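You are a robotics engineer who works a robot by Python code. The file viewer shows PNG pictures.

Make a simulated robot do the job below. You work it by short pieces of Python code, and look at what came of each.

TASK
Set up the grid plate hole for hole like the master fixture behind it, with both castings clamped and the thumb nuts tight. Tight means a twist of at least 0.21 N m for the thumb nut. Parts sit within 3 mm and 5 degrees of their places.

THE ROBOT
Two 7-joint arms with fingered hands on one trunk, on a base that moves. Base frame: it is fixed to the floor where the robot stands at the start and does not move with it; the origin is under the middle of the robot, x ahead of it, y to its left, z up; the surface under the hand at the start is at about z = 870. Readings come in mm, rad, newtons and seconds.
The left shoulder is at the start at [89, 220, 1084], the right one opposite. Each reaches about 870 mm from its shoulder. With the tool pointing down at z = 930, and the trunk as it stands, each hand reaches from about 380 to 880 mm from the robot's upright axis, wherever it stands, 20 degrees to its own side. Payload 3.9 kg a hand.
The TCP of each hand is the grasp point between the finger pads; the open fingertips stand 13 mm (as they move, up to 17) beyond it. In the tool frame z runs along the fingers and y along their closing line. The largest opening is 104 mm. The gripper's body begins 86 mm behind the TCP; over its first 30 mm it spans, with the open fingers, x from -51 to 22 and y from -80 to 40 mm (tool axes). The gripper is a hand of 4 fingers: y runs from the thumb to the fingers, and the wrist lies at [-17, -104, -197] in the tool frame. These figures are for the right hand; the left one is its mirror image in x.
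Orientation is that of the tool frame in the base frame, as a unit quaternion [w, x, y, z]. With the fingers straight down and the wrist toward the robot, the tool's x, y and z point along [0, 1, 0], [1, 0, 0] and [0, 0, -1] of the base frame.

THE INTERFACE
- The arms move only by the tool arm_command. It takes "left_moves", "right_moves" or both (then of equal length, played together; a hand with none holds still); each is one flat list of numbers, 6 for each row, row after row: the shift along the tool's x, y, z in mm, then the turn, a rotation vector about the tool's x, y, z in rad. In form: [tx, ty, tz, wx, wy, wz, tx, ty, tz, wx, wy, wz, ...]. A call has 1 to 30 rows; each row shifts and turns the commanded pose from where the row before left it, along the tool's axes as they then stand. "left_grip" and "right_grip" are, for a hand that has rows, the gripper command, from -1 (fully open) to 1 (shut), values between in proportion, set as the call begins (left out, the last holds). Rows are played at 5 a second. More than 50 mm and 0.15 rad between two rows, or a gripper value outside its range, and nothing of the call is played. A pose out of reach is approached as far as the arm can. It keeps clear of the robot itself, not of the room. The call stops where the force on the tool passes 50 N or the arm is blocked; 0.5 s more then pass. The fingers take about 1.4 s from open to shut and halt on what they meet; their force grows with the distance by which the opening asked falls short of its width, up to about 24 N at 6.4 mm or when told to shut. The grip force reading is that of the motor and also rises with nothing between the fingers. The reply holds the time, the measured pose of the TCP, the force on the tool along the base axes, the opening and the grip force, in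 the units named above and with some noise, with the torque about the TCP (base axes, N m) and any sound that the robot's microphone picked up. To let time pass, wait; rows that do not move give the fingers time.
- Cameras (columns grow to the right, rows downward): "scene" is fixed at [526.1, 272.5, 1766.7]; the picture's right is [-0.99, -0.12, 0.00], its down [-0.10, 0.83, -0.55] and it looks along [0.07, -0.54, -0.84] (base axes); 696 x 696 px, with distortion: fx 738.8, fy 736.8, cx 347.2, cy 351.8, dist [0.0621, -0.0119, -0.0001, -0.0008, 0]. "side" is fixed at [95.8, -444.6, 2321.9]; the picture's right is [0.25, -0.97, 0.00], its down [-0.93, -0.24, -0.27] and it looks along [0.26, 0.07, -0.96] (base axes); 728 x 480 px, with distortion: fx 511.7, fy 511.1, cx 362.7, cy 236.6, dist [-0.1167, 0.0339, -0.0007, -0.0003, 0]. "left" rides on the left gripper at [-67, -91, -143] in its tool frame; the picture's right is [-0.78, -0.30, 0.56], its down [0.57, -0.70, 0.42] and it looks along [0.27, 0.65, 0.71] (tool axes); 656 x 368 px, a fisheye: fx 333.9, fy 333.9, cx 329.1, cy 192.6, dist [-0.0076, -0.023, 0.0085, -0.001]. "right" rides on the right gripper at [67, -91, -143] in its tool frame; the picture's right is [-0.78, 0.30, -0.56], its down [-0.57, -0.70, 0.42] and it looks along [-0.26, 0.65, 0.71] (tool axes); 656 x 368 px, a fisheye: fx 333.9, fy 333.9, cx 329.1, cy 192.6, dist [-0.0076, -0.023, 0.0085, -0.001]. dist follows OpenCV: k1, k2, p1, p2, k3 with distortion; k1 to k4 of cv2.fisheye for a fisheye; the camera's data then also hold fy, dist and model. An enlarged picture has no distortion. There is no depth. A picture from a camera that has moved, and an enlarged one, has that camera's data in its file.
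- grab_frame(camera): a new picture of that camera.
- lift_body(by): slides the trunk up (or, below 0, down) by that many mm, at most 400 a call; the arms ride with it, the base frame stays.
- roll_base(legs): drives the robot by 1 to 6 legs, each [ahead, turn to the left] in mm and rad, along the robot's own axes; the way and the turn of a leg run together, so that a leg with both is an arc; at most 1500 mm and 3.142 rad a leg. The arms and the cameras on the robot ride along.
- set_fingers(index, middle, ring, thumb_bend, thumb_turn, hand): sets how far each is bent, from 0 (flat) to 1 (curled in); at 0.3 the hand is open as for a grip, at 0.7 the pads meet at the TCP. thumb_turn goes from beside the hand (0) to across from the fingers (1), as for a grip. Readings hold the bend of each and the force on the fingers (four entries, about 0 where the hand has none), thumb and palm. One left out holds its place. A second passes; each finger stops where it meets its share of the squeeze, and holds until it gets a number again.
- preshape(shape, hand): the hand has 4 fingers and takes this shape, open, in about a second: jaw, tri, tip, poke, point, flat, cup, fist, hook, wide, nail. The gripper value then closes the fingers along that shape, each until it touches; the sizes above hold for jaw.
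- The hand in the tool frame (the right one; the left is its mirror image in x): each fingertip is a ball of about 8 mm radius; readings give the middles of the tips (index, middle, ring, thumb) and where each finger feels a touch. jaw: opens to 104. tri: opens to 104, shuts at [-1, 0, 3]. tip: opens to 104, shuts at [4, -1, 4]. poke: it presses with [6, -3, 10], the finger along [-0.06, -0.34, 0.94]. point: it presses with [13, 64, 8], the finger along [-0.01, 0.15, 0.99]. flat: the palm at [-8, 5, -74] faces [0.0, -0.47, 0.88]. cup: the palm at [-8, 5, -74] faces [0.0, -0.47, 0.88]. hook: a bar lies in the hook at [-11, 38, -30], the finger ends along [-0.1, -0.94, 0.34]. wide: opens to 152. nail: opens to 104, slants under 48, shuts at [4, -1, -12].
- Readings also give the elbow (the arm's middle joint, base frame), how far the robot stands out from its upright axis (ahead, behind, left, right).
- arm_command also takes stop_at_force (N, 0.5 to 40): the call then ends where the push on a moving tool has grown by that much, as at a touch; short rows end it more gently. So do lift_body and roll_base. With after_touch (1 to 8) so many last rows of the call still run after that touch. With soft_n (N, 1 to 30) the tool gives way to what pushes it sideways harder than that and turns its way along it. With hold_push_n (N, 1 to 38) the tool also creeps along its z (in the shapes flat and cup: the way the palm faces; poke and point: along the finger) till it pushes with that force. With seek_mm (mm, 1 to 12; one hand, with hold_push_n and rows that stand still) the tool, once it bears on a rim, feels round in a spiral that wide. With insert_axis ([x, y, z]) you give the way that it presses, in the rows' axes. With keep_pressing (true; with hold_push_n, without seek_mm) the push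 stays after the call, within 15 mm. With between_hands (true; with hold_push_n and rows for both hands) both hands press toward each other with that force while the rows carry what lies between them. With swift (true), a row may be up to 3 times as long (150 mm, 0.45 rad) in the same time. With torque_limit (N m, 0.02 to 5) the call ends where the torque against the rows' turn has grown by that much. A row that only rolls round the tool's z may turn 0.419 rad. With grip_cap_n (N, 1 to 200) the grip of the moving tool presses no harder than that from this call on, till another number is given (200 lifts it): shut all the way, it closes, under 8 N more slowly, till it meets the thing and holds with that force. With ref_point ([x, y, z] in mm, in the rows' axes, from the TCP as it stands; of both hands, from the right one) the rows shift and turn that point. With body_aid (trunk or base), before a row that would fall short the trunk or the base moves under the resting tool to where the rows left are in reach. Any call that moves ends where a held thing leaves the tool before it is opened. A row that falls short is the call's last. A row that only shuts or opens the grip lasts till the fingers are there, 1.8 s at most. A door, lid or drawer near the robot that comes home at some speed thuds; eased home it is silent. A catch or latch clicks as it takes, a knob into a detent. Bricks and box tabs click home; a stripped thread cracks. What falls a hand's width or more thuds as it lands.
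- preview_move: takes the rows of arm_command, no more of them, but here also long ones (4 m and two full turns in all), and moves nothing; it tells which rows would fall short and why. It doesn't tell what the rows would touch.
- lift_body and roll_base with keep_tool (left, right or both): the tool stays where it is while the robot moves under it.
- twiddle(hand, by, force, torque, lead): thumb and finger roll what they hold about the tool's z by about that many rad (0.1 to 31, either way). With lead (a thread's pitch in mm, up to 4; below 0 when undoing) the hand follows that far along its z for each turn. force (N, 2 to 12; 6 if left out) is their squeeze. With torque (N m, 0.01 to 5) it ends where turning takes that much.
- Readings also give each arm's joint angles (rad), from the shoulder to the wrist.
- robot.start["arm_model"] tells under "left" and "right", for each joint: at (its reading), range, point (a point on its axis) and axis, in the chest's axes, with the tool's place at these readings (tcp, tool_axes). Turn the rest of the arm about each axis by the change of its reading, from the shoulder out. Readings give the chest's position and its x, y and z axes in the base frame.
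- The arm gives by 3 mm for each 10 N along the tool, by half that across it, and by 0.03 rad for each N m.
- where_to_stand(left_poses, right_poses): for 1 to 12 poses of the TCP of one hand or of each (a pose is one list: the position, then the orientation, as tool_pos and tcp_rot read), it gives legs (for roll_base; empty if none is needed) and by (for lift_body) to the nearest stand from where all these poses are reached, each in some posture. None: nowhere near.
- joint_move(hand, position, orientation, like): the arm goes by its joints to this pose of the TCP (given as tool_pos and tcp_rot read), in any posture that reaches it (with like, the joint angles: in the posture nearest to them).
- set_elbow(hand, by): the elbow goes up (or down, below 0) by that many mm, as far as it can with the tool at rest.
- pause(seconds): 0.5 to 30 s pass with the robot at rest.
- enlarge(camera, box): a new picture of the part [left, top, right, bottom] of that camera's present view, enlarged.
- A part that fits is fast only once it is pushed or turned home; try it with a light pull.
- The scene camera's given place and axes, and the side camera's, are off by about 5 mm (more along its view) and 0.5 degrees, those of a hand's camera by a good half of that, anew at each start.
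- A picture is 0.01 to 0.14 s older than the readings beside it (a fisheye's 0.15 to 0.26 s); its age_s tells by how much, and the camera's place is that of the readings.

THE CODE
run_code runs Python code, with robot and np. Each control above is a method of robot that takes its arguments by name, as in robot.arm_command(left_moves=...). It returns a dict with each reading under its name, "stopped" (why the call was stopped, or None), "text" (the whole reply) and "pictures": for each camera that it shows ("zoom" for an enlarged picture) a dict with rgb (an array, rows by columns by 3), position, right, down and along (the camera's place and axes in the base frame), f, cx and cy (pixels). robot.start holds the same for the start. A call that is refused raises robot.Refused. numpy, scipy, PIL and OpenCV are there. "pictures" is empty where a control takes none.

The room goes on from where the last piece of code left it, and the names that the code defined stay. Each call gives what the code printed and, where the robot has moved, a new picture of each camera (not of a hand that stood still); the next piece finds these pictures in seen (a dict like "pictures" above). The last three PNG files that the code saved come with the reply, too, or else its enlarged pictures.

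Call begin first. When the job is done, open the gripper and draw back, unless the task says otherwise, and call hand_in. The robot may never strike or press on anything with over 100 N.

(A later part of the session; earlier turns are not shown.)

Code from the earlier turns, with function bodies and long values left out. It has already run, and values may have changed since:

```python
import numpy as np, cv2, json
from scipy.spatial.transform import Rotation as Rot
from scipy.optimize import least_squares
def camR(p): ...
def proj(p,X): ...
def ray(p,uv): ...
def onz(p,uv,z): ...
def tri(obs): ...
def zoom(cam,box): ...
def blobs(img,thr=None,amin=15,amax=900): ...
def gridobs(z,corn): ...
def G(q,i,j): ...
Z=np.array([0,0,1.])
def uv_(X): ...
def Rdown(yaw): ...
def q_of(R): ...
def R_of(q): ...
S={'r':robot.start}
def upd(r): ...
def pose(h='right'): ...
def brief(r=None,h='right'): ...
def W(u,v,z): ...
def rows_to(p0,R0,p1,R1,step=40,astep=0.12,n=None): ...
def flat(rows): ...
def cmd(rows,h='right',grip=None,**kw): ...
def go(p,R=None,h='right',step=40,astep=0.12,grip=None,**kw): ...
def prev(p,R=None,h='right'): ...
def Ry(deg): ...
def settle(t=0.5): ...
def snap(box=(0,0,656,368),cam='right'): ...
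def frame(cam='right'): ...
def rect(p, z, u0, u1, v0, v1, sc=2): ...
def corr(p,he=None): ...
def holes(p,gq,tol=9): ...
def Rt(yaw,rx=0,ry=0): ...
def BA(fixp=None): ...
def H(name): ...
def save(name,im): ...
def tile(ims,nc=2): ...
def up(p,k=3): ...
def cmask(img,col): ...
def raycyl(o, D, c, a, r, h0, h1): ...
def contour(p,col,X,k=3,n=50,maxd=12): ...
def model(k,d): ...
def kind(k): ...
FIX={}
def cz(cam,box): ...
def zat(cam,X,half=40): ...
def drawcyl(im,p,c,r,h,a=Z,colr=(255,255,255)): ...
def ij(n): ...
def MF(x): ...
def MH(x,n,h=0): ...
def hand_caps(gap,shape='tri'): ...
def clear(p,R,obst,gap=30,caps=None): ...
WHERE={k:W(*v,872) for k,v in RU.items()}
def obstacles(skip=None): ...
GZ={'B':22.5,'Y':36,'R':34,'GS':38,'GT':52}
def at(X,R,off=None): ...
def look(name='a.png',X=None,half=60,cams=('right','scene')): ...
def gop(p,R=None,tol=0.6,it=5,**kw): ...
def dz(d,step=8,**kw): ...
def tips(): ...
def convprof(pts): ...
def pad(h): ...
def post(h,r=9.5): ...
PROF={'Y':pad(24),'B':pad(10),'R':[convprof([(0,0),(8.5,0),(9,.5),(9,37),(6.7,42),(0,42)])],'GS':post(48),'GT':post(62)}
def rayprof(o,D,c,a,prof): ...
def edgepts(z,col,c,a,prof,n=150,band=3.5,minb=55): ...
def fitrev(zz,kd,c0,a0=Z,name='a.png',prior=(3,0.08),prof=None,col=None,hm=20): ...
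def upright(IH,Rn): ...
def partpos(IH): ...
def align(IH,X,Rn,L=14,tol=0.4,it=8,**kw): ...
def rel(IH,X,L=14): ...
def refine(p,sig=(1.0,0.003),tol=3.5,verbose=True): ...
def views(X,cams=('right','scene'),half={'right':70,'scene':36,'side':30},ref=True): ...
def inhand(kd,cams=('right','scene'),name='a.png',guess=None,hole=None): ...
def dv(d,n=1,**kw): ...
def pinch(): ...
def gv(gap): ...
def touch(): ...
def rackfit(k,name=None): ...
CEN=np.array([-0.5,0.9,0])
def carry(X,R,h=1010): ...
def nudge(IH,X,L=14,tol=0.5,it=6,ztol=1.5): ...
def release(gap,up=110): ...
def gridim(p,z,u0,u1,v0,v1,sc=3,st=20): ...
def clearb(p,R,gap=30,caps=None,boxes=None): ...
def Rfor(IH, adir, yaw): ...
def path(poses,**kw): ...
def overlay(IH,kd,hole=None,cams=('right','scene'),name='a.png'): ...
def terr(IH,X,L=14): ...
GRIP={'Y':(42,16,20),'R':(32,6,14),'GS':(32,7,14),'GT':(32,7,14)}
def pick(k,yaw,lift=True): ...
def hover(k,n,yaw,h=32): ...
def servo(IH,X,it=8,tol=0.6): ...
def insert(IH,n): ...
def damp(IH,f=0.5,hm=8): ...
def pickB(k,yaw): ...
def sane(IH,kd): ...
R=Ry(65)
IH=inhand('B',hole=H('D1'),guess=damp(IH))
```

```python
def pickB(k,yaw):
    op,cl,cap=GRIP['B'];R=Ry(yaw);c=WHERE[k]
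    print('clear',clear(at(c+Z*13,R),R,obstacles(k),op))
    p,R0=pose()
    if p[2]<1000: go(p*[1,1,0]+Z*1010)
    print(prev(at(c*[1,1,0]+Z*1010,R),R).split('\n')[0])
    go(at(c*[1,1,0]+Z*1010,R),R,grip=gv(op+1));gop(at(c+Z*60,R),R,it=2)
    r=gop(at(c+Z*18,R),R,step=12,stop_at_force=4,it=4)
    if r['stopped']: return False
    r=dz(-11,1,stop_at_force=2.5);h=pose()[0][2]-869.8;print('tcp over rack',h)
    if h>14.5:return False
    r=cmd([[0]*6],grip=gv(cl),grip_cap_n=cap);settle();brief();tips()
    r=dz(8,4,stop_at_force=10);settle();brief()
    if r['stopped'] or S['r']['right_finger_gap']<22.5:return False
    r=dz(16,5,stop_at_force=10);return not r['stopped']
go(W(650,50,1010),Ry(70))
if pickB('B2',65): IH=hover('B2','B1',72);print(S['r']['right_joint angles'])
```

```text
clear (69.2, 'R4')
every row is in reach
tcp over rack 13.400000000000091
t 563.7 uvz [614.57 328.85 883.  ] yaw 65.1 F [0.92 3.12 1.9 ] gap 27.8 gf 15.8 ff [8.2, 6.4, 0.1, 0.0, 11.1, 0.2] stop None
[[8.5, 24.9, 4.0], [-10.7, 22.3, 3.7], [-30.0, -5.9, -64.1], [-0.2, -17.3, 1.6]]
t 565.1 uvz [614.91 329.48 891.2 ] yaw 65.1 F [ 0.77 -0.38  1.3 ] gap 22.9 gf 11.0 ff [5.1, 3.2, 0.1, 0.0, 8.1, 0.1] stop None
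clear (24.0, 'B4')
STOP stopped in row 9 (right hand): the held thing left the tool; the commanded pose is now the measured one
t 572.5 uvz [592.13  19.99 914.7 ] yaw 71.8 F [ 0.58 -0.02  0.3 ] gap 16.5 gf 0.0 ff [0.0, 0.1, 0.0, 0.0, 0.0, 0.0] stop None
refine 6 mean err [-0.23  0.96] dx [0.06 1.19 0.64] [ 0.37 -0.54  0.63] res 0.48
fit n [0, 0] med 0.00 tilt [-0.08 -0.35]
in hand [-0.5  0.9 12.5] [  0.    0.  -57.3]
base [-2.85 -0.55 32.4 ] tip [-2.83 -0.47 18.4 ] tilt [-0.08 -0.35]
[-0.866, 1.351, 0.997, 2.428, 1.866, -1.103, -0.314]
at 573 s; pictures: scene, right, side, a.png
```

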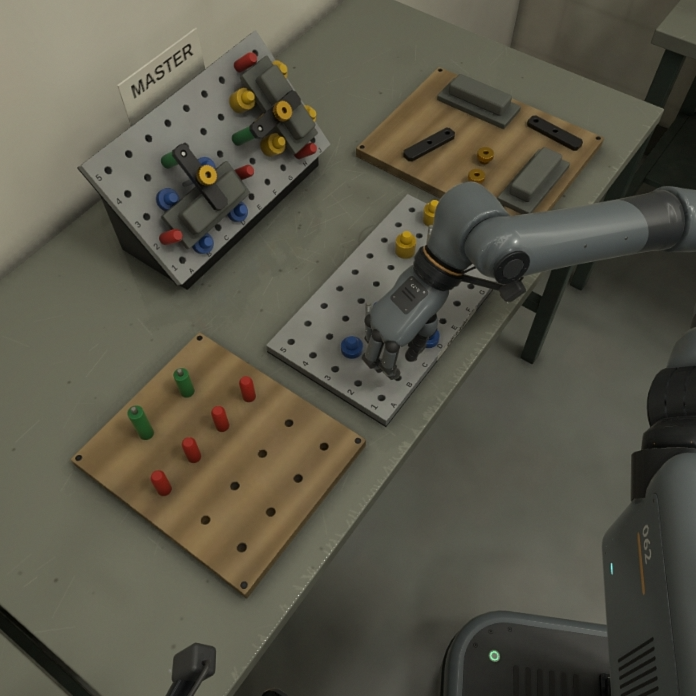

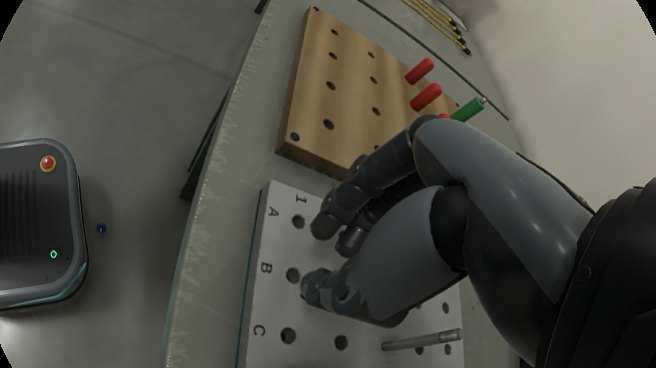

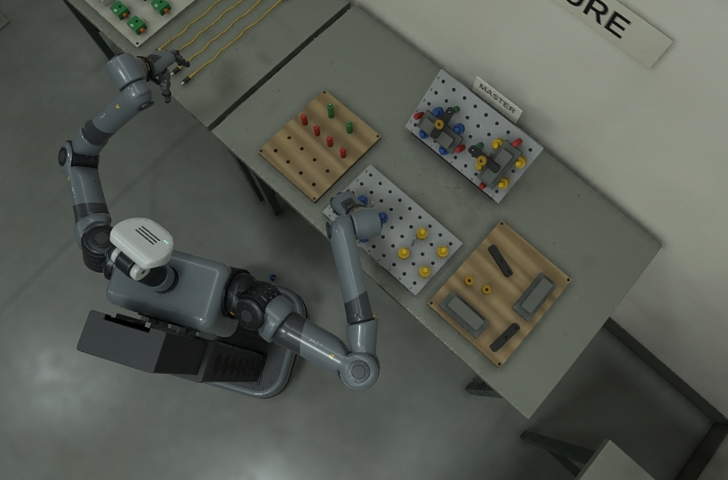

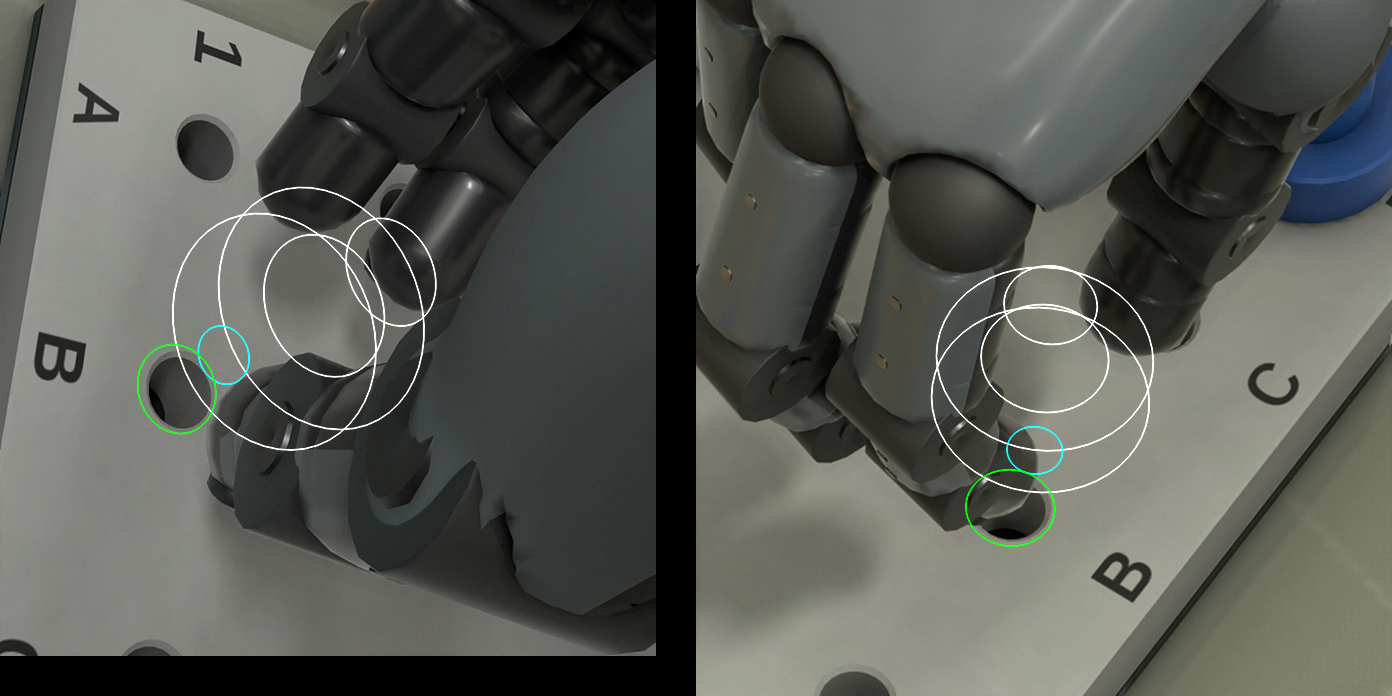

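```python
WHERE.pop('B2')
go(W(640,20,1030),Ry(72));settle(2)
fr=corr(frame());fd=corr(frame('side'),FIX['side'])
def findblue(f,near,rad=25):
    m=cmask(f['rgb'],'blue').astype(np.uint8);n,l,st,ce=cv2.connectedComponentsWithStats(m)
    d=np.linalg.norm(ce[1:]-near,axis=1);i=d.argmin();return ce[1+i],st[1+i,4],d[i]
q,a_,d=findblue(fd,(272,277));print(q,a_,d);XB=onz(fd,q,14)[0];print(XB,uv_(XB))
print(proj(fr,XB))
z1=zat('right',XB,40);z2=zat('side',XB,25);z3=zat('side',XB,110)
save('a.png',np.clip(tile([z1['rgb'],z2['rgb']])*1.5,0,255).astype(np.uint8));save('b.png',np.clip(z3['rgb']*1.5,0,255).astype(np.uint8))
print(S['r']['text'])
```

```text
[271.7 277. ] 46 0.3043478260869392
[441.43  90.24  14.  ] [344.32 290.6   14.  ]
[[ 91.15 228.94]]
clock: 575.9
left_tool_pos: [737.7, 264.8, 1107.9]
left_tcp_rot: [0.0, 0.708, 0.707, 0.0]
left_wrist_force: [0.6, 0.3, 0.9]
left_mean force: [0.12, 0.15, 0.05]
left_moment: [0.0, 0.0, 0.01]
left_finger_gap: 103.7
left_grip_force: 0.0
left_shape: jaw
left_bend: [0.3, 0.3, 0.3, 0.3, 0.98]
left_finger forces: [0.0, 0.1, 0.1, 0.0, 0.1, 0.0]
left_fingertips: [[-11.8, 59.3, 3.8], [10.8, 60.0, 4.1], [34.6, 59.8, 0.8], [-0.1, -60.8, 0.8]]
left_joint angles: [1.164, 0.958, -0.407, 1.923, 1.077, -1.895, 0.866]
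left_elbow: [466.8, 472.5, 1061.9]
right_tool_pos: [572.3, -289.6, 1031.5]
right_tcp_rot: [0.001, 0.397, 0.918, -0.003]
right_wrist_force: [-0.2, -0.1, -0.4]
right_mean force: [0.02, 0.17, -0.24]
right_moment: [-0.02, -0.01, 0.01]
right_finger_gap: 16.5
right_grip_force: 0.0
right_shape: tri
right_bend: [0.63, 0.63, 0.95, 0.64, 1.0]
right_finger forces: [0.0, 0.1, 0.0, 0.0, 0.1, 0.1]
right_fingertips: [[7.7, 17.2, 4.2], [-11.0, 16.5, 4.4], [-29.4, -6.7, -54.0], [0.2, -18.3, 3.0]]
right_joint angles: [-0.693, 1.592, 1.148, 2.121, 2.094, -1.319, -0.288]
right_elbow: [179.1, -434.0, 1108.9]
trunk travel left (down, up): [-519.0, 421.0]
robot x, y, heading: [153.1, 81.2, 0.002]
stands out: [664.0, 241.0, 479.0, 578.0]
chest position: [150.5, 75.0, 1066.0]
chest axes: [[1.0, -0.0017, -0.0001], [0.0017, 1.0, 0.0001], [0.0001, -0.0001, 1.0]]
at 576 s; pictures: scene, right, side, a.png, b.png
```

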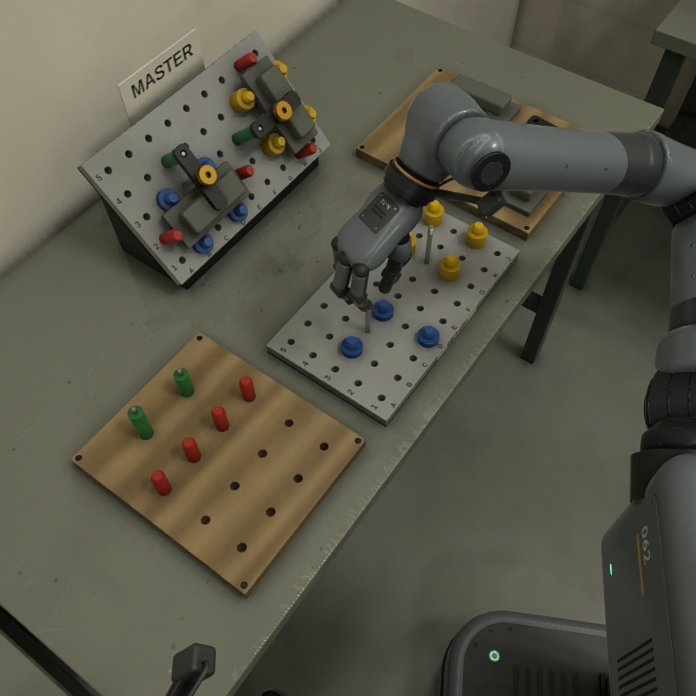

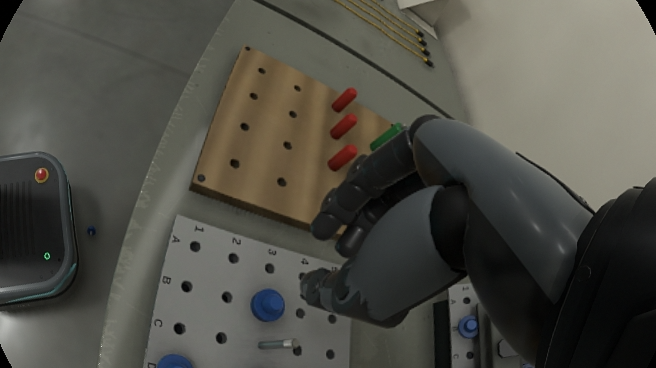

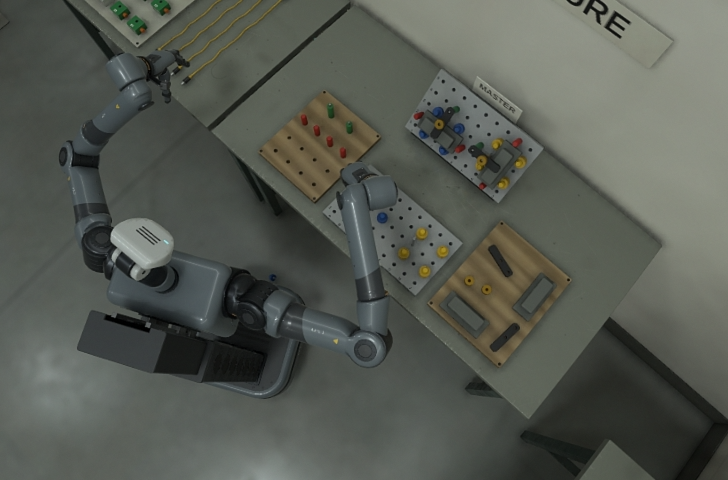

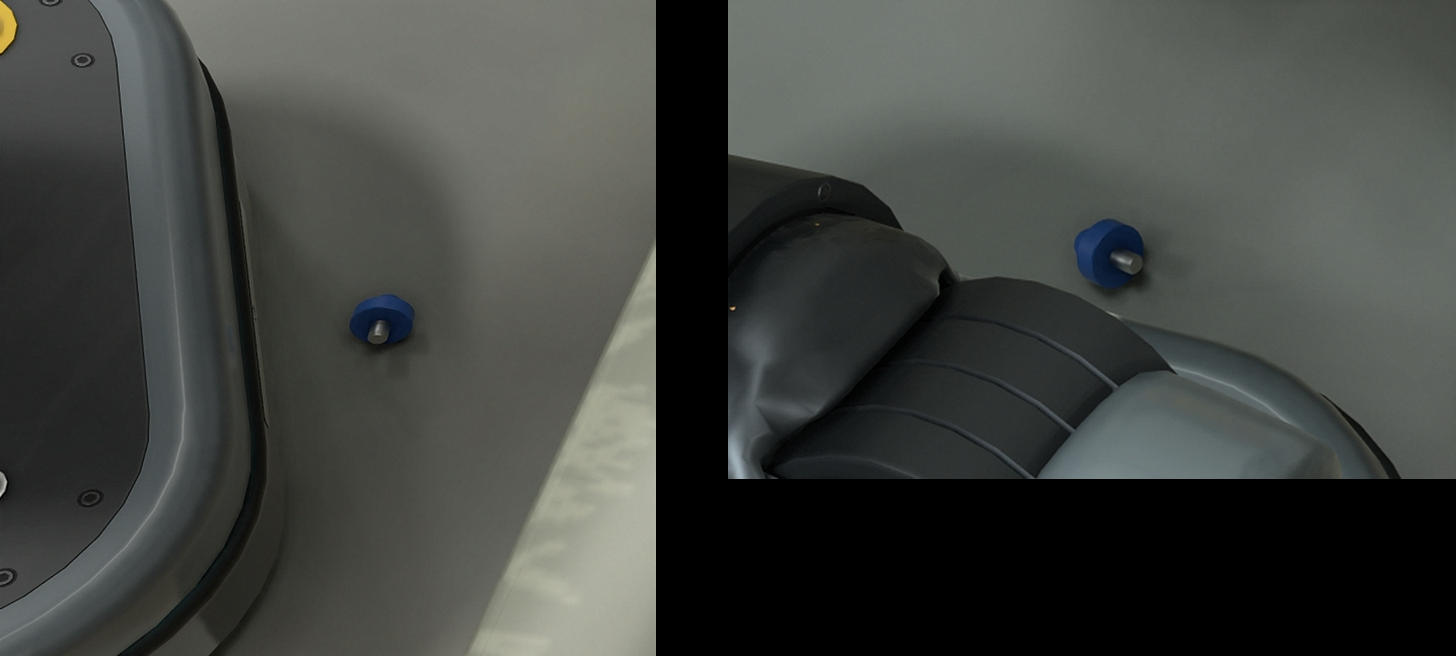

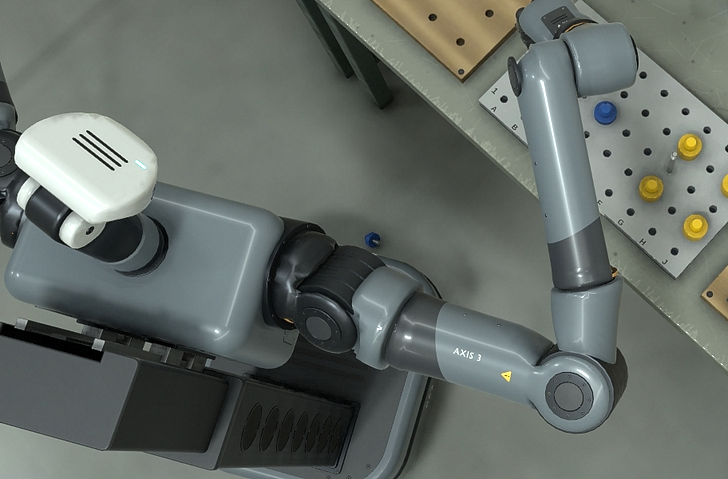

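```python
go(W(640,-40,1060),Ry(45))
r=upd(robot.roll_base(legs=[[-230,0],[0,0.4]]));print(r['stopped'],r['robot x, y, heading'])
def RB(): x,y,h=S['r']['robot x, y, heading'];return np.array([x,y,0]),Rot.from_euler('z',h).as_matrix()
b,Rb=RB();print('pad rel',Rb.T@(XB-b))
pt=b+Rb@[480,-250,1000];R=Rdown(0.4);print(uv_(pt),prev(pt,R));
```

```text
None [-81.7, 71.8, 0.395]
pad rel [ 489.94 -184.29   14.  ]
[ 389.34  241.71 1000.  ] every row is in reach
right fingertips at the last pose, as now bent (base frame): [[470.0, 39.0, 997.0], [478.0, 21.0, 997.0], [463.0, -6.0, 1055.0], [441.0, 18.0, 998.0]]
at 580 s; pictures: scene, right, left, side
```

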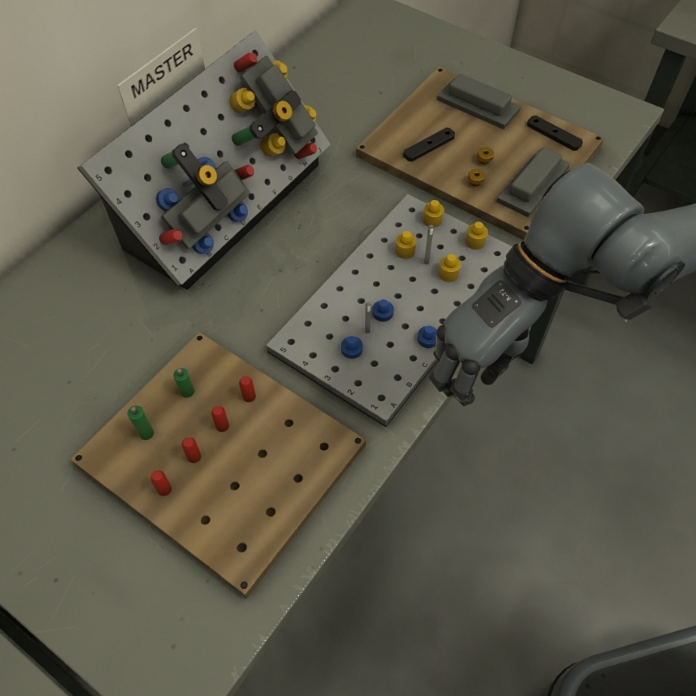

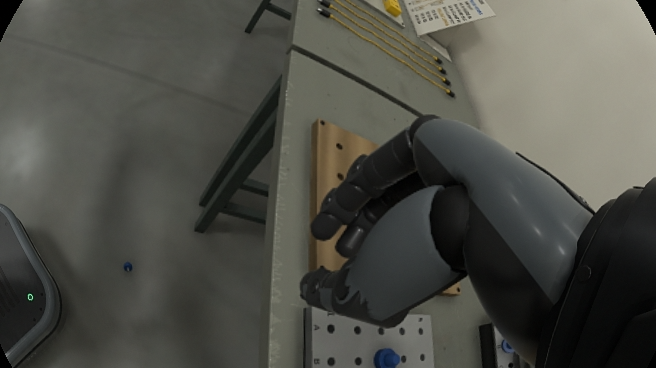

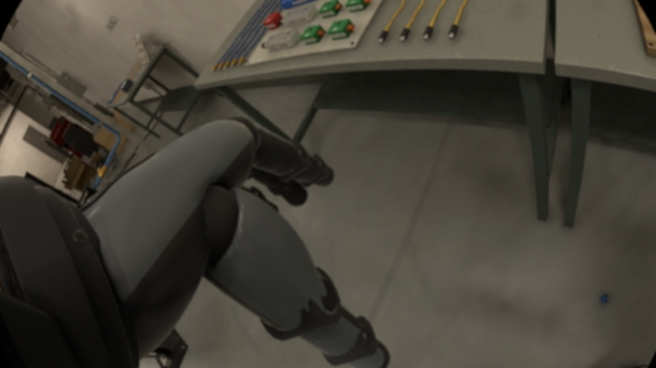

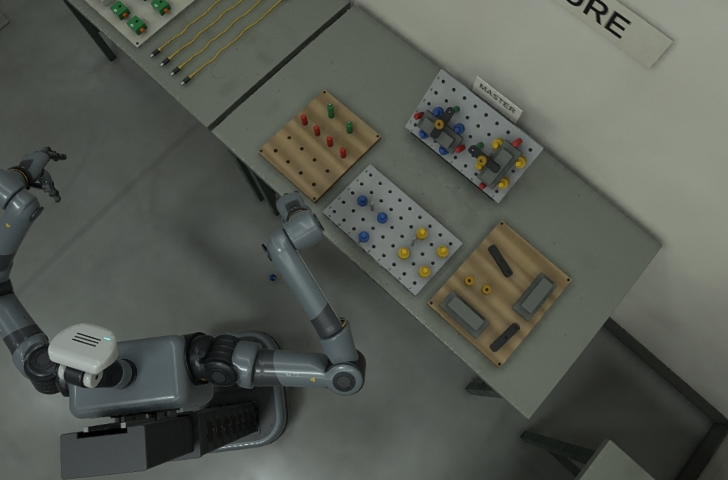

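```python
go(pt,R);settle();brief();print('elbow',uv_(S['r']['right_elbow']),S['r']['right_joint angles'])
r=upd(robot.preshape(shape='tip',hand='right'))
if uv_(S['r']['right_elbow'])[0]<400:
    r=upd(robot.lift_body(by=-300,stop_at_force=15));print(r['stopped']);brief()
    if not r['stopped']:
        r=upd(robot.lift_body(by=-200));print(r['stopped']);brief()
print(r['trunk travel left (down, up)'],r['chest position'],r['left_tool_pos'],r['left_elbow'])
```

```text
t 582.4 uvz [390.16 240.95 999.5 ] yaw 51.8 F [ 0.41 -0.12  1.  ] gap 16.5 gf 0.1 ff [0.0, 0.0, 0.0, 0.1, 0.1, 0.0] stop None
elbow [ 334.45 -205.09 1176.6 ] [-0.78, 1.923, 1.052, 2.398, 1.442, -1.108, 1.04]
None
t 602.6 uvz [390.28 242.61 700.6 ] yaw 51.8 F [ 0.07  0.49 -0.5 ] gap 102.1 gf 0.1 ff [0.1, 0.0, 0.0, 0.1, 0.0, 0.1] stop None
None
t 605.6 uvz [390.37 242.66 499.9 ] yaw 51.8 F [ 0.22  0.01 -0.2 ] gap 102.1 gf 0.0 ff [0.0, 0.0, 0.0, 0.1, 0.0, 0.1] stop None
[-25.0, 915.0] [-79.6, 75.0, 572.5] [387.3, 477.6, 609.5] [57.9, 568.2, 565.6]
at 606 s; pictures: scene, right, left, side
```

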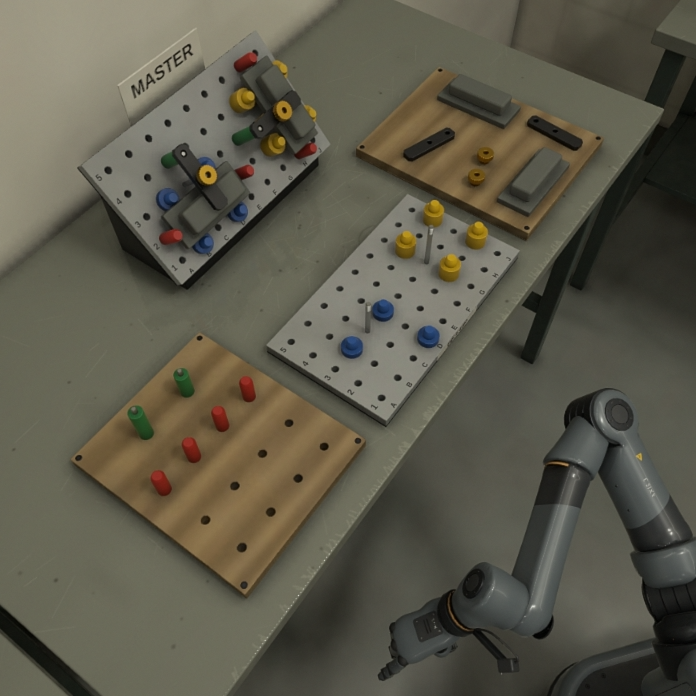

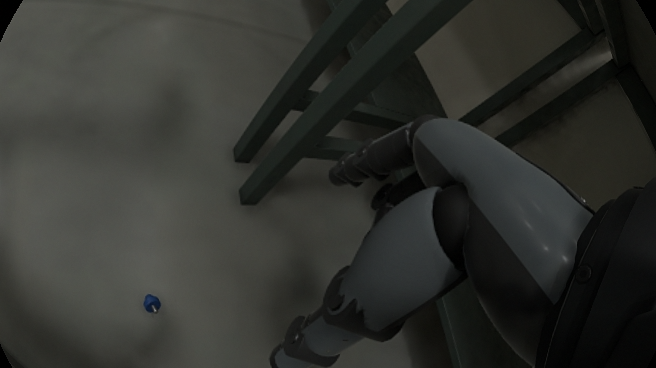

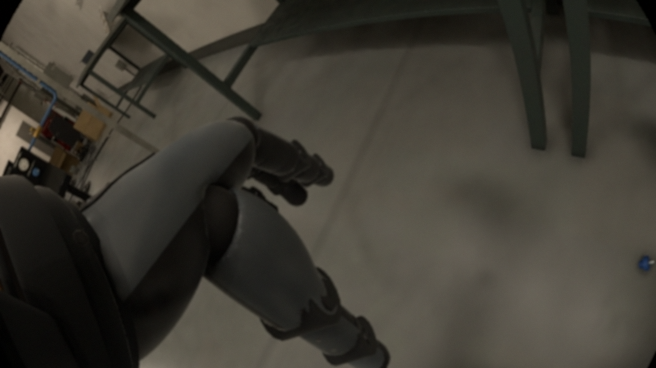

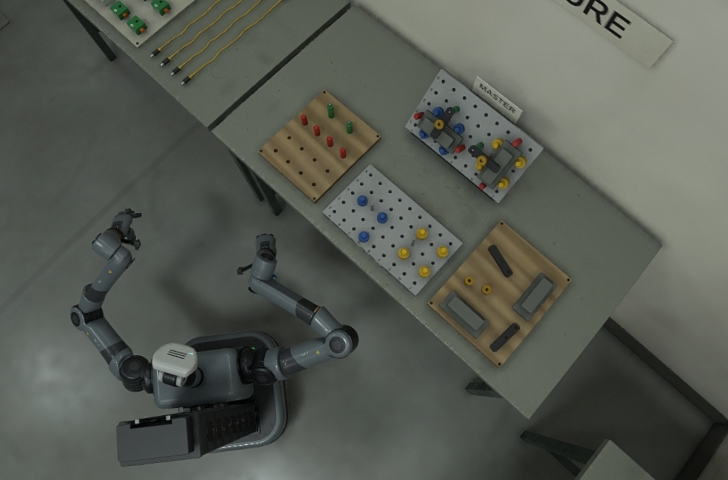

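```python
def Rb_(yaw,rx=0,ry=0): return Rdown(np.radians(yaw))@Rot.from_rotvec(np.radians([rx,ry,0])).as_matrix()
FV=[]
for d,ang in [((20,-20,110),(20,0,0)),((0,0,70),(0,0,-30)),((0,0,70),(50,0,0))]:
    R=Rb_(*ang);p=XB+d;t=prev(p,R)
    if 'every row' not in t: print(t);continue
    go(p,R,step=30,grip=gv(46),stop_at_force=10 if len(FV) else 20);settle(1);brief();print(S['r']['right_joint angles'],S['r']['right_elbow'])
    FV.append(zat('right',XB,55))
save('a.png',np.clip(tile([z['rgb'] for z in FV],3)*1.5,0,255).astype(np.uint8))
```

```text
t 625.0 uvz [373.14 281.56 125.9 ] yaw 48.8 F [-0.2   0.57  0.  ] gap 44.2 gf 0.0 ff [0.0, 0.1, 0.0, 0.0, 0.0, 0.0] stop None
[0.026, 0.806, -0.695, 1.983, 0.065, -1.038, 1.011] [173.9, -272.4, 355.3]
t 628.6 uvz [343.31 289.67  82.3 ] yaw 28.6 F [-1.01 -0.66 -0.6 ] gap 44.2 gf 0.1 ff [0.0, 0.1, 0.0, 0.0, 0.1, 0.0] stop None
[0.356, 0.469, -1.059, 1.566, -0.171, -1.705, 1.274] [225.1, -148.4, 326.7]
t 632.0 uvz [344.6  291.06  82.6 ] yaw 78.5 F [0.26 0.14 0.1 ] gap 44.2 gf 0.1 ff [0.1, 0.0, 0.1, 0.0, 0.0, 0.0] stop None
[0.258, 1.025, -1.021, 1.885, 0.316, -0.611, 0.744] [236.1, -286.5, 412.2]
at 632 s; pictures: scene, right, side, a.png
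```

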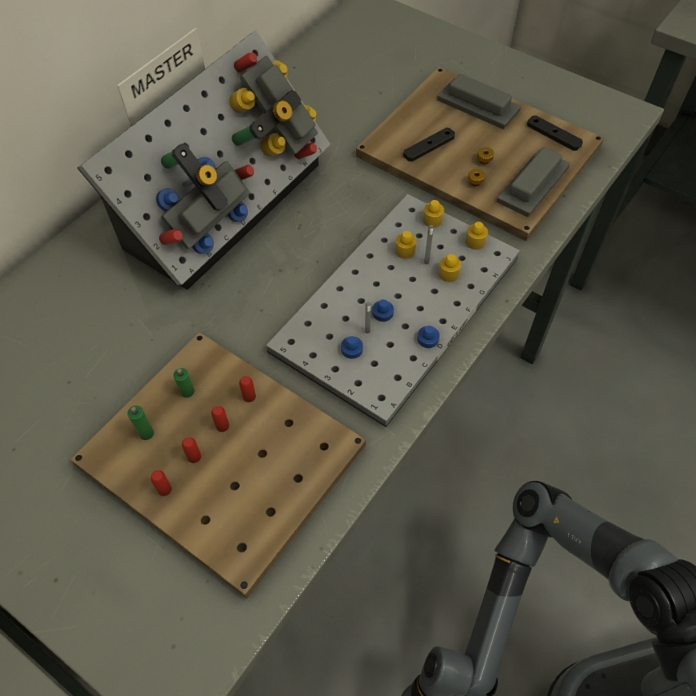

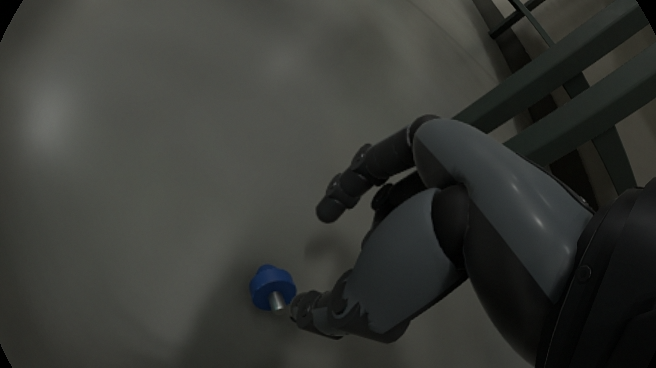

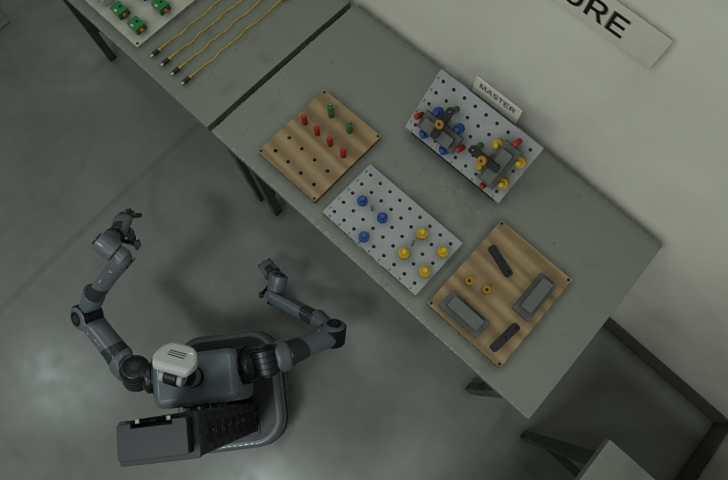

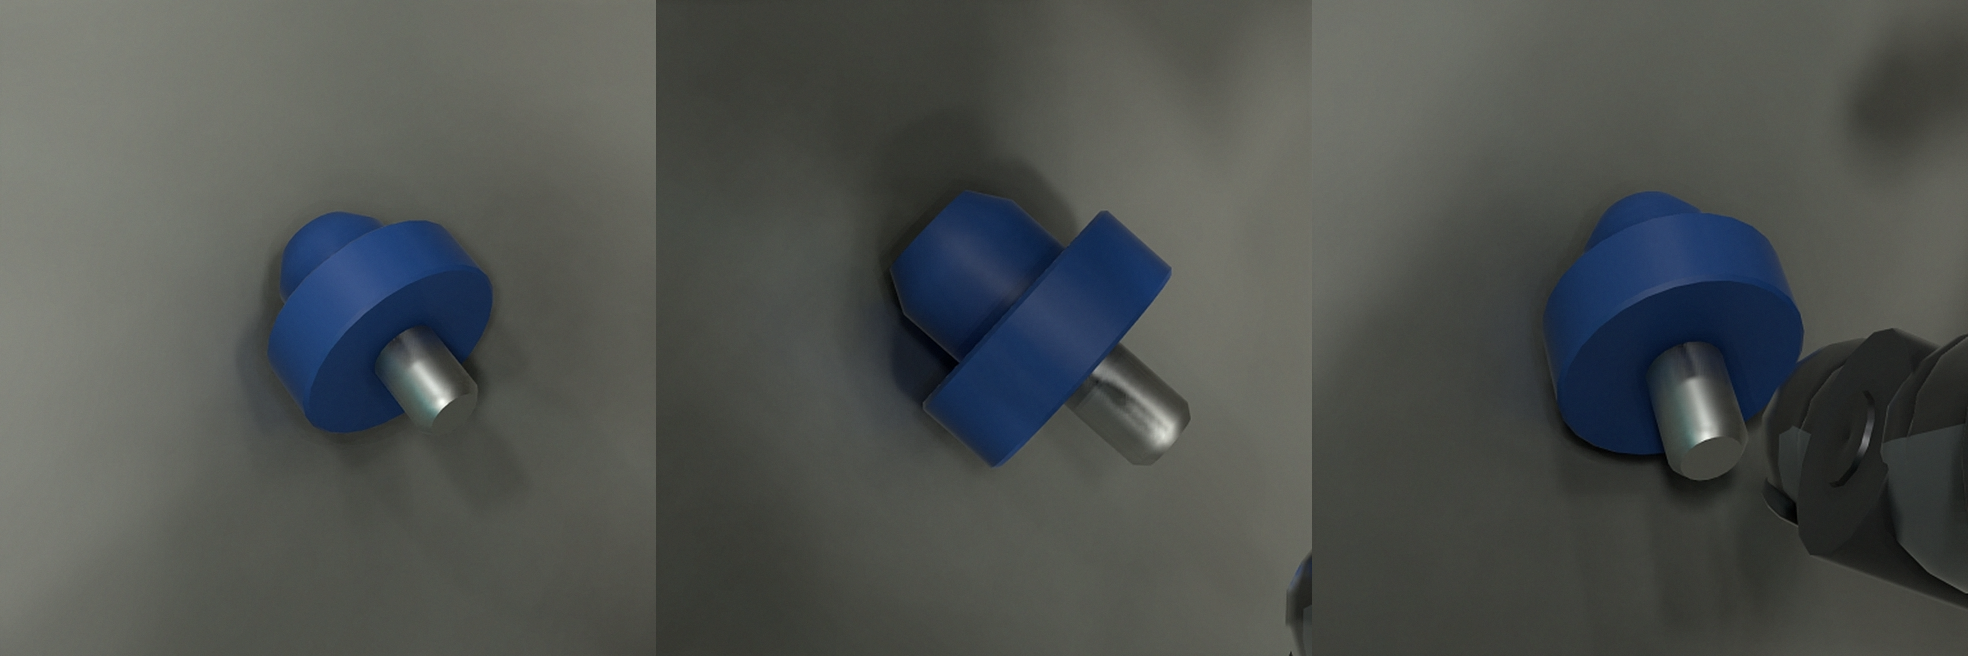

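```python
Xt,e=tri([(FV[0],(457,413)),(FV[2],(1711-1312,458))]);Xb,e2=tri([(FV[0],(398,350)),(FV[2],(1690-1312,368))]);print(Xt,Xb,e,e2)
a0=np.array([0.1,0.85,-0.5]);a0/=np.linalg.norm(a0)
def pad2(h,k=15,kc=10,rk=9,rt=6.7): return [convprof([(0,0),(15.4,0),(16,.6),(16,h-.6),(15.4,h),(0,h)]),convprof([(0,h),(rk,h),(rk,h+kc),(rt,h+k),(0,h+k)])]
cB,aB=fitrev(FV,'B',Xt+14.3*a0,a0,None,prior=(5,.5),prof=pad2(10),hm=8)
for it in range(2):
    cB,aB=fitrev(FV,'B',cB,aB,None,prior=(5,.5),prof=pad2(10),hm=8)
E=[edgepts(z,'blue',cB,aB,pad2(10),band=2) for z in FV];Ds=[ray(z,e) for z,e in zip(FV,E)]
e1=np.cross(aB,Z);e1/=np.linalg.norm(e1);e2=np.cross(aB,e1)
def f(x):
    a=aB+x[3]*e1+x[4]*e2;a/=np.linalg.norm(a);offs=[0*Z,x[10:13],x[13:16]]
    return np.concatenate([rayprof(z['position']+o,D,cB+x[:3],a,pad2(*x[5:10])) for z,D,o in zip(FV,Ds,offs)]+[x[10:]*.3])
def jac(x): f0=f(x);return np.stack([(f(x+e)-f0)/np.abs(e).sum() for e in np.diag([.05]*3+[.002]*2+[.05]*11)],1)
s=least_squares(f,np.r_[np.zeros(5),10,15,10,9,6.7,np.zeros(6)],jac=jac,loss='cauchy',f_scale=.2,max_nfev=20);print(s.x,np.median(np.abs(s.fun)))
PROF['B']=pad2(*s.x[5:10]);dB=s.x[5:10]
cB,aB=fitrev(FV,'B',cB,aB,'a.png',prior=(5,.5),hm=8);print(cB,aB)
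```

```text
[433.94  69.15  31.86] [435.4   80.82  26.99] [np.float64(0.3645515830219611), np.float64(0.36455158302186164)] [np.float64(0.5836904836031233), np.float64(0.583690483603135)]
fit n [150, 104, 120] med 0.22 tilt [-10.4   45.31]
fit n [150, 104, 120] med 0.22 tilt [-10.4   45.31]
fit n [150, 104, 120] med 0.22 tilt [-10.4   45.31]
[ 1.15 -1.11 -4.09  0.02  0.03 11.19 15.32 10.88  9.11  6.88 -0.81  0.74 -1.65 -0.37 -1.17 -1.38] 0.06861938284036562
fit n [150, 119, 117] med 0.16 tilt [-8.89 44.6 ]
[437.78  81.3   21.44] [ 0.24  0.76 -0.61]
at 632 s; pictures: a.png
```

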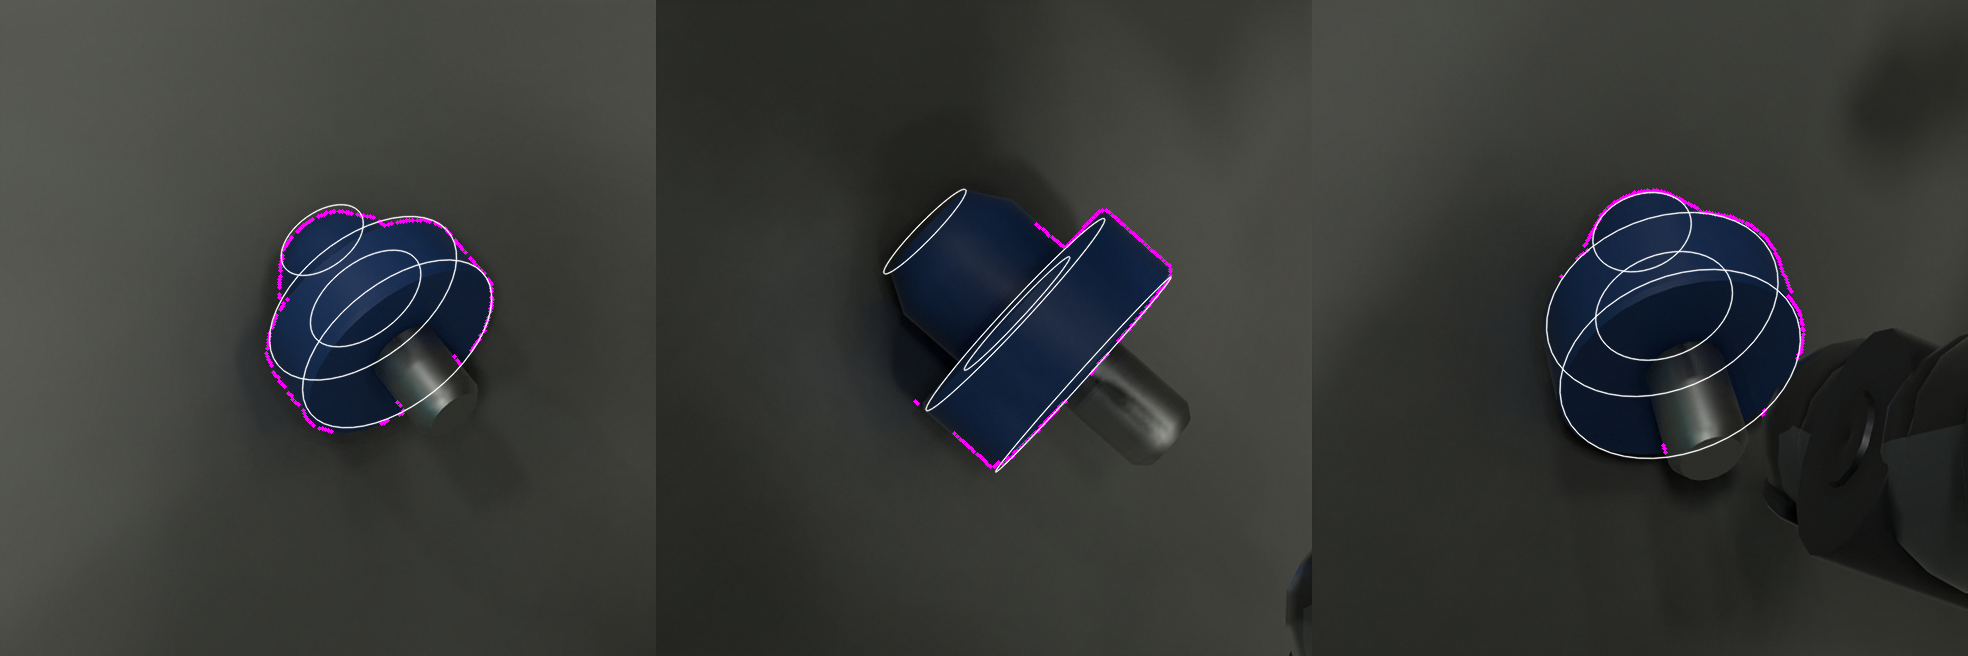

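```python
PROF['B']=pad2(11,15,11,9,7);PROF['Y']=pad2(25,15,11,9,7)
def fitfloor(zz,c0,head,elev,zc,name='a.png'):
    def ca(x): return np.array([x[0],x[1],zc]),np.array([np.cos(x[2])*np.cos(elev),np.sin(x[2])*np.cos(elev),np.sin(elev)])
    x=np.r_[c0[:2],head]
    for band in(5,2):
        E=[edgepts(z,'blue',*ca(x),PROF['B'],band=band,minb=25) for z in zz];Ds=[ray(z,e) for z,e in zip(zz,E)]
        f=lambda x:np.concatenate([rayprof(z['position'],D,*ca(x),PROF['B']) for z,D in zip(zz,Ds)])
        def jac(x): f0=f(x);return np.stack([(f(x+e)-f0)/np.abs(e).sum() for e in np.diag([.05,.05,.002])],1)
        s=least_squares(f,x,jac=jac,loss='cauchy',f_scale=.3,x_scale=[1,1,.05],max_nfev=20);x=s.x
    c,a=ca(x);print('floor fit',c,np.degrees(x[2]),'med %.2f'%np.median(np.abs(s.fun)),[len(e) for e in E])
    ims=[]
    for z,e in zip(zz,E):
        im=np.clip(z['rgb']*1.8,0,255).astype(np.uint8)
        for q in e: cv2.circle(im,(int(q[0]),int(q[1])),2,(255,0,255),-1)
        for r_,h in((15.4,0),(15.4,11),(7,26),(3.3,-14.3)):drawcyl(im,z,c,r_,h,a)
        ims.append(im)
    if name:save(name,tile(ims,len(ims)))
    return c,a,x[2]
for z in FV: cB,aB,hB=fitfloor([z],cB,np.arctan2(aB[1],aB[0]),np.radians(-30),18.9,None)
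PD=np.array([8.5,42,1.]);PD/=np.linalg.norm(PD);PM=np.array([4.3,0,3.5])
def Rpinch(head,th):
    # pinch line along heading head-90deg, hand's top tilted toward the heading by th
    w=np.array([np.sin(head),-np.cos(head),0]);hdir=np.array([np.cos(head),np.sin(head),0]);zt=-Z*np.cos(th)-hdir*np.sin(th)
    z0=np.array([0,0,1.]);z0=z0-PD*(z0@PD);z0/=np.linalg.norm(z0)
    return np.stack([w,zt,np.cross(w,zt)],1)@np.stack([PD,z0,np.cross(PD,z0)],1).T
FL=[('floor',(-2000,2000),(-2000,2000),0)]
tipcaps=lambda gap:[c for i,c in enumerate(hand_caps(gap)) if i not in(6,7,8)]+[((-11,-3,-46),(-11,3,-28),9),((-11,3,-28),(-11,32,-28),10)]
ctr=cB+5.5*aB
for th in(40,-35):
    R=Rpinch(hB,np.radians(th));p=ctr-R@PM;print(th,clearb(p,R,caps=tipcaps(44),boxes=FL),prev(p,R).split('\n')[0])
R=Rpinch(hB,np.radians(38));p=ctr-R@PM
gop(p+Z*35,R,step=20,stop_at_force=8,it=1);settle();print(S['r']['right_joint angles'],S['r']['right_elbow']);tips()
z=zat('right',ctr,60);cB,aB,hB=fitfloor([z],cB,hB,np.radians(-30),18.9)
```

```text
floor fit [438.24  79.3   18.9 ] 77.31700824839844 med 0.16 [150]
floor fit [439.6  80.2  18.9] 78.02556020442462 med 0.16 [150]
floor fit [438.62  81.21  18.9 ] 73.03027367939487 med 0.23 [150]
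40 {'floor': (5.9, 0)} every row is in reach
-35 {'floor': (6.8, 3)} every row is in reach
[0.517, 0.216, -1.101, 1.084, -0.058, -1.93, 1.607] [229.3, -58.8, 332.4]
[[9.2, 29.4, 3.8], [-10.8, -3.1, -46.4], [-29.4, -6.7, -54.0], [-0.6, -30.7, 3.2]]
floor fit [437.25  77.64  18.9 ] 78.06563480518855 med 0.20 [150]
at 636 s; pictures: scene, right, side, a.png
```

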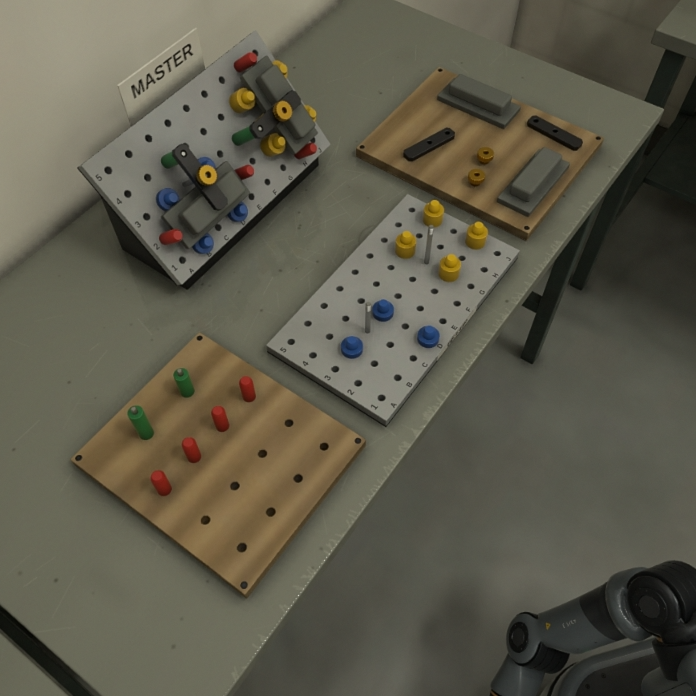

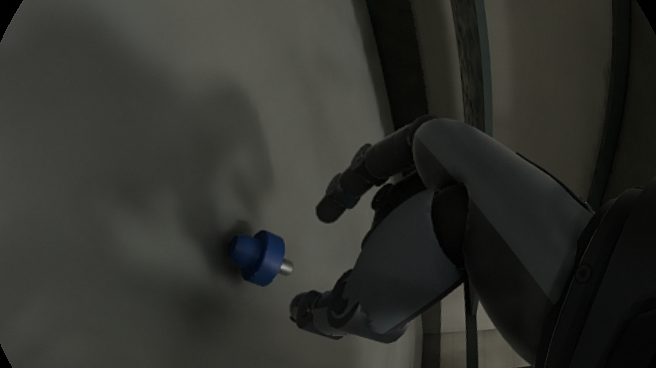

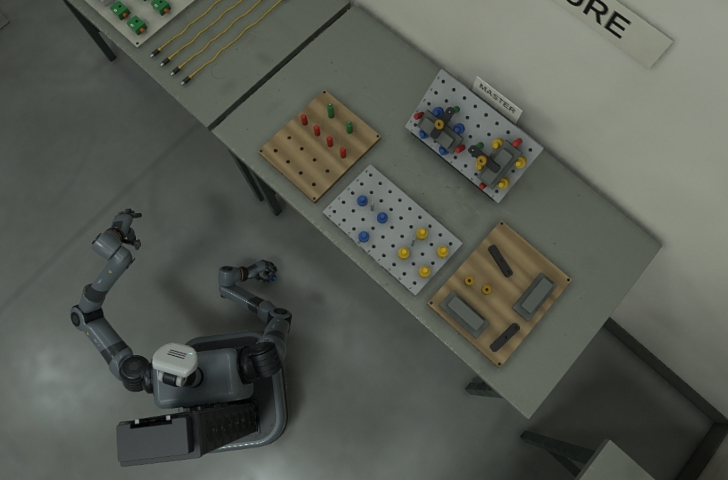

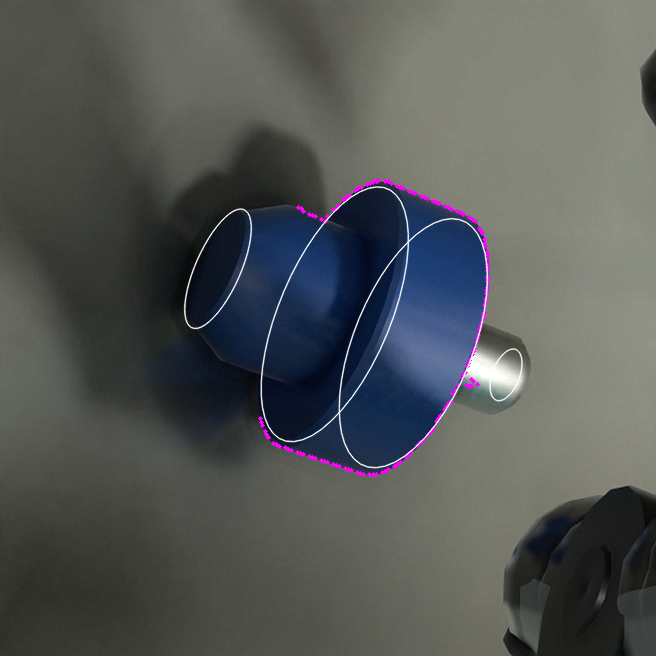

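```python
FV.append(z)
for zc in(18.9,20,21,22): fitfloor(FV,cB,hB,np.radians(-30),zc,None)
cB,aB,hB=fitfloor(FV,cB,hB,np.radians(-30),20.5,None)
ctr=cB+5.5*aB;R=Rpinch(hB,np.radians(38));p=ctr-R@PM
gop(p+Z*20,R,it=1)
gop(p,R,step=6,stop_at_force=4,it=4);settle();print(pose()[0]-p);brief()
z=zat('right',ctr,60);z2=zat('side',ctr,16);ims=[]
for zq in (z,z2):
    im=np.clip(zq['rgb']*1.8,0,255).astype(np.uint8)
    for r_,h in((15.4,0),(15.4,11),(7,26),(3.3,-14.3)):drawcyl(im,zq,cB,r_,h,aB)
    ims.append(im)
save('a.png',tile(ims))
```

```text
floor fit [438.41  80.22  18.9 ] 75.60429505163427 med 0.63 [150, 150, 150, 150]
floor fit [437.54  80.41  20.  ] 72.95526139066727 med 0.56 [150, 150, 150, 150]
floor fit [437.39  80.79  21.  ] 73.15379180381402 med 0.52 [150, 150, 150, 150]
floor fit [437.12  80.91  22.  ] 73.76339108339646 med 0.62 [150, 150, 150, 150]
floor fit [437.51  80.63  20.5 ] 73.04924703022526 med 0.53 [150, 150, 150, 150]
[1.34 0.57 0.11]
t 643.7 uvz [344.74 284.75  23.2 ] yaw 3.9 F [ 0.91 -0.42  0.  ] gap 44.2 gf 0.1 ff [0.0, 0.1, 0.1, 0.0, 0.0, 0.0] stop None
at 644 s; pictures: scene, right, side, a.png
```

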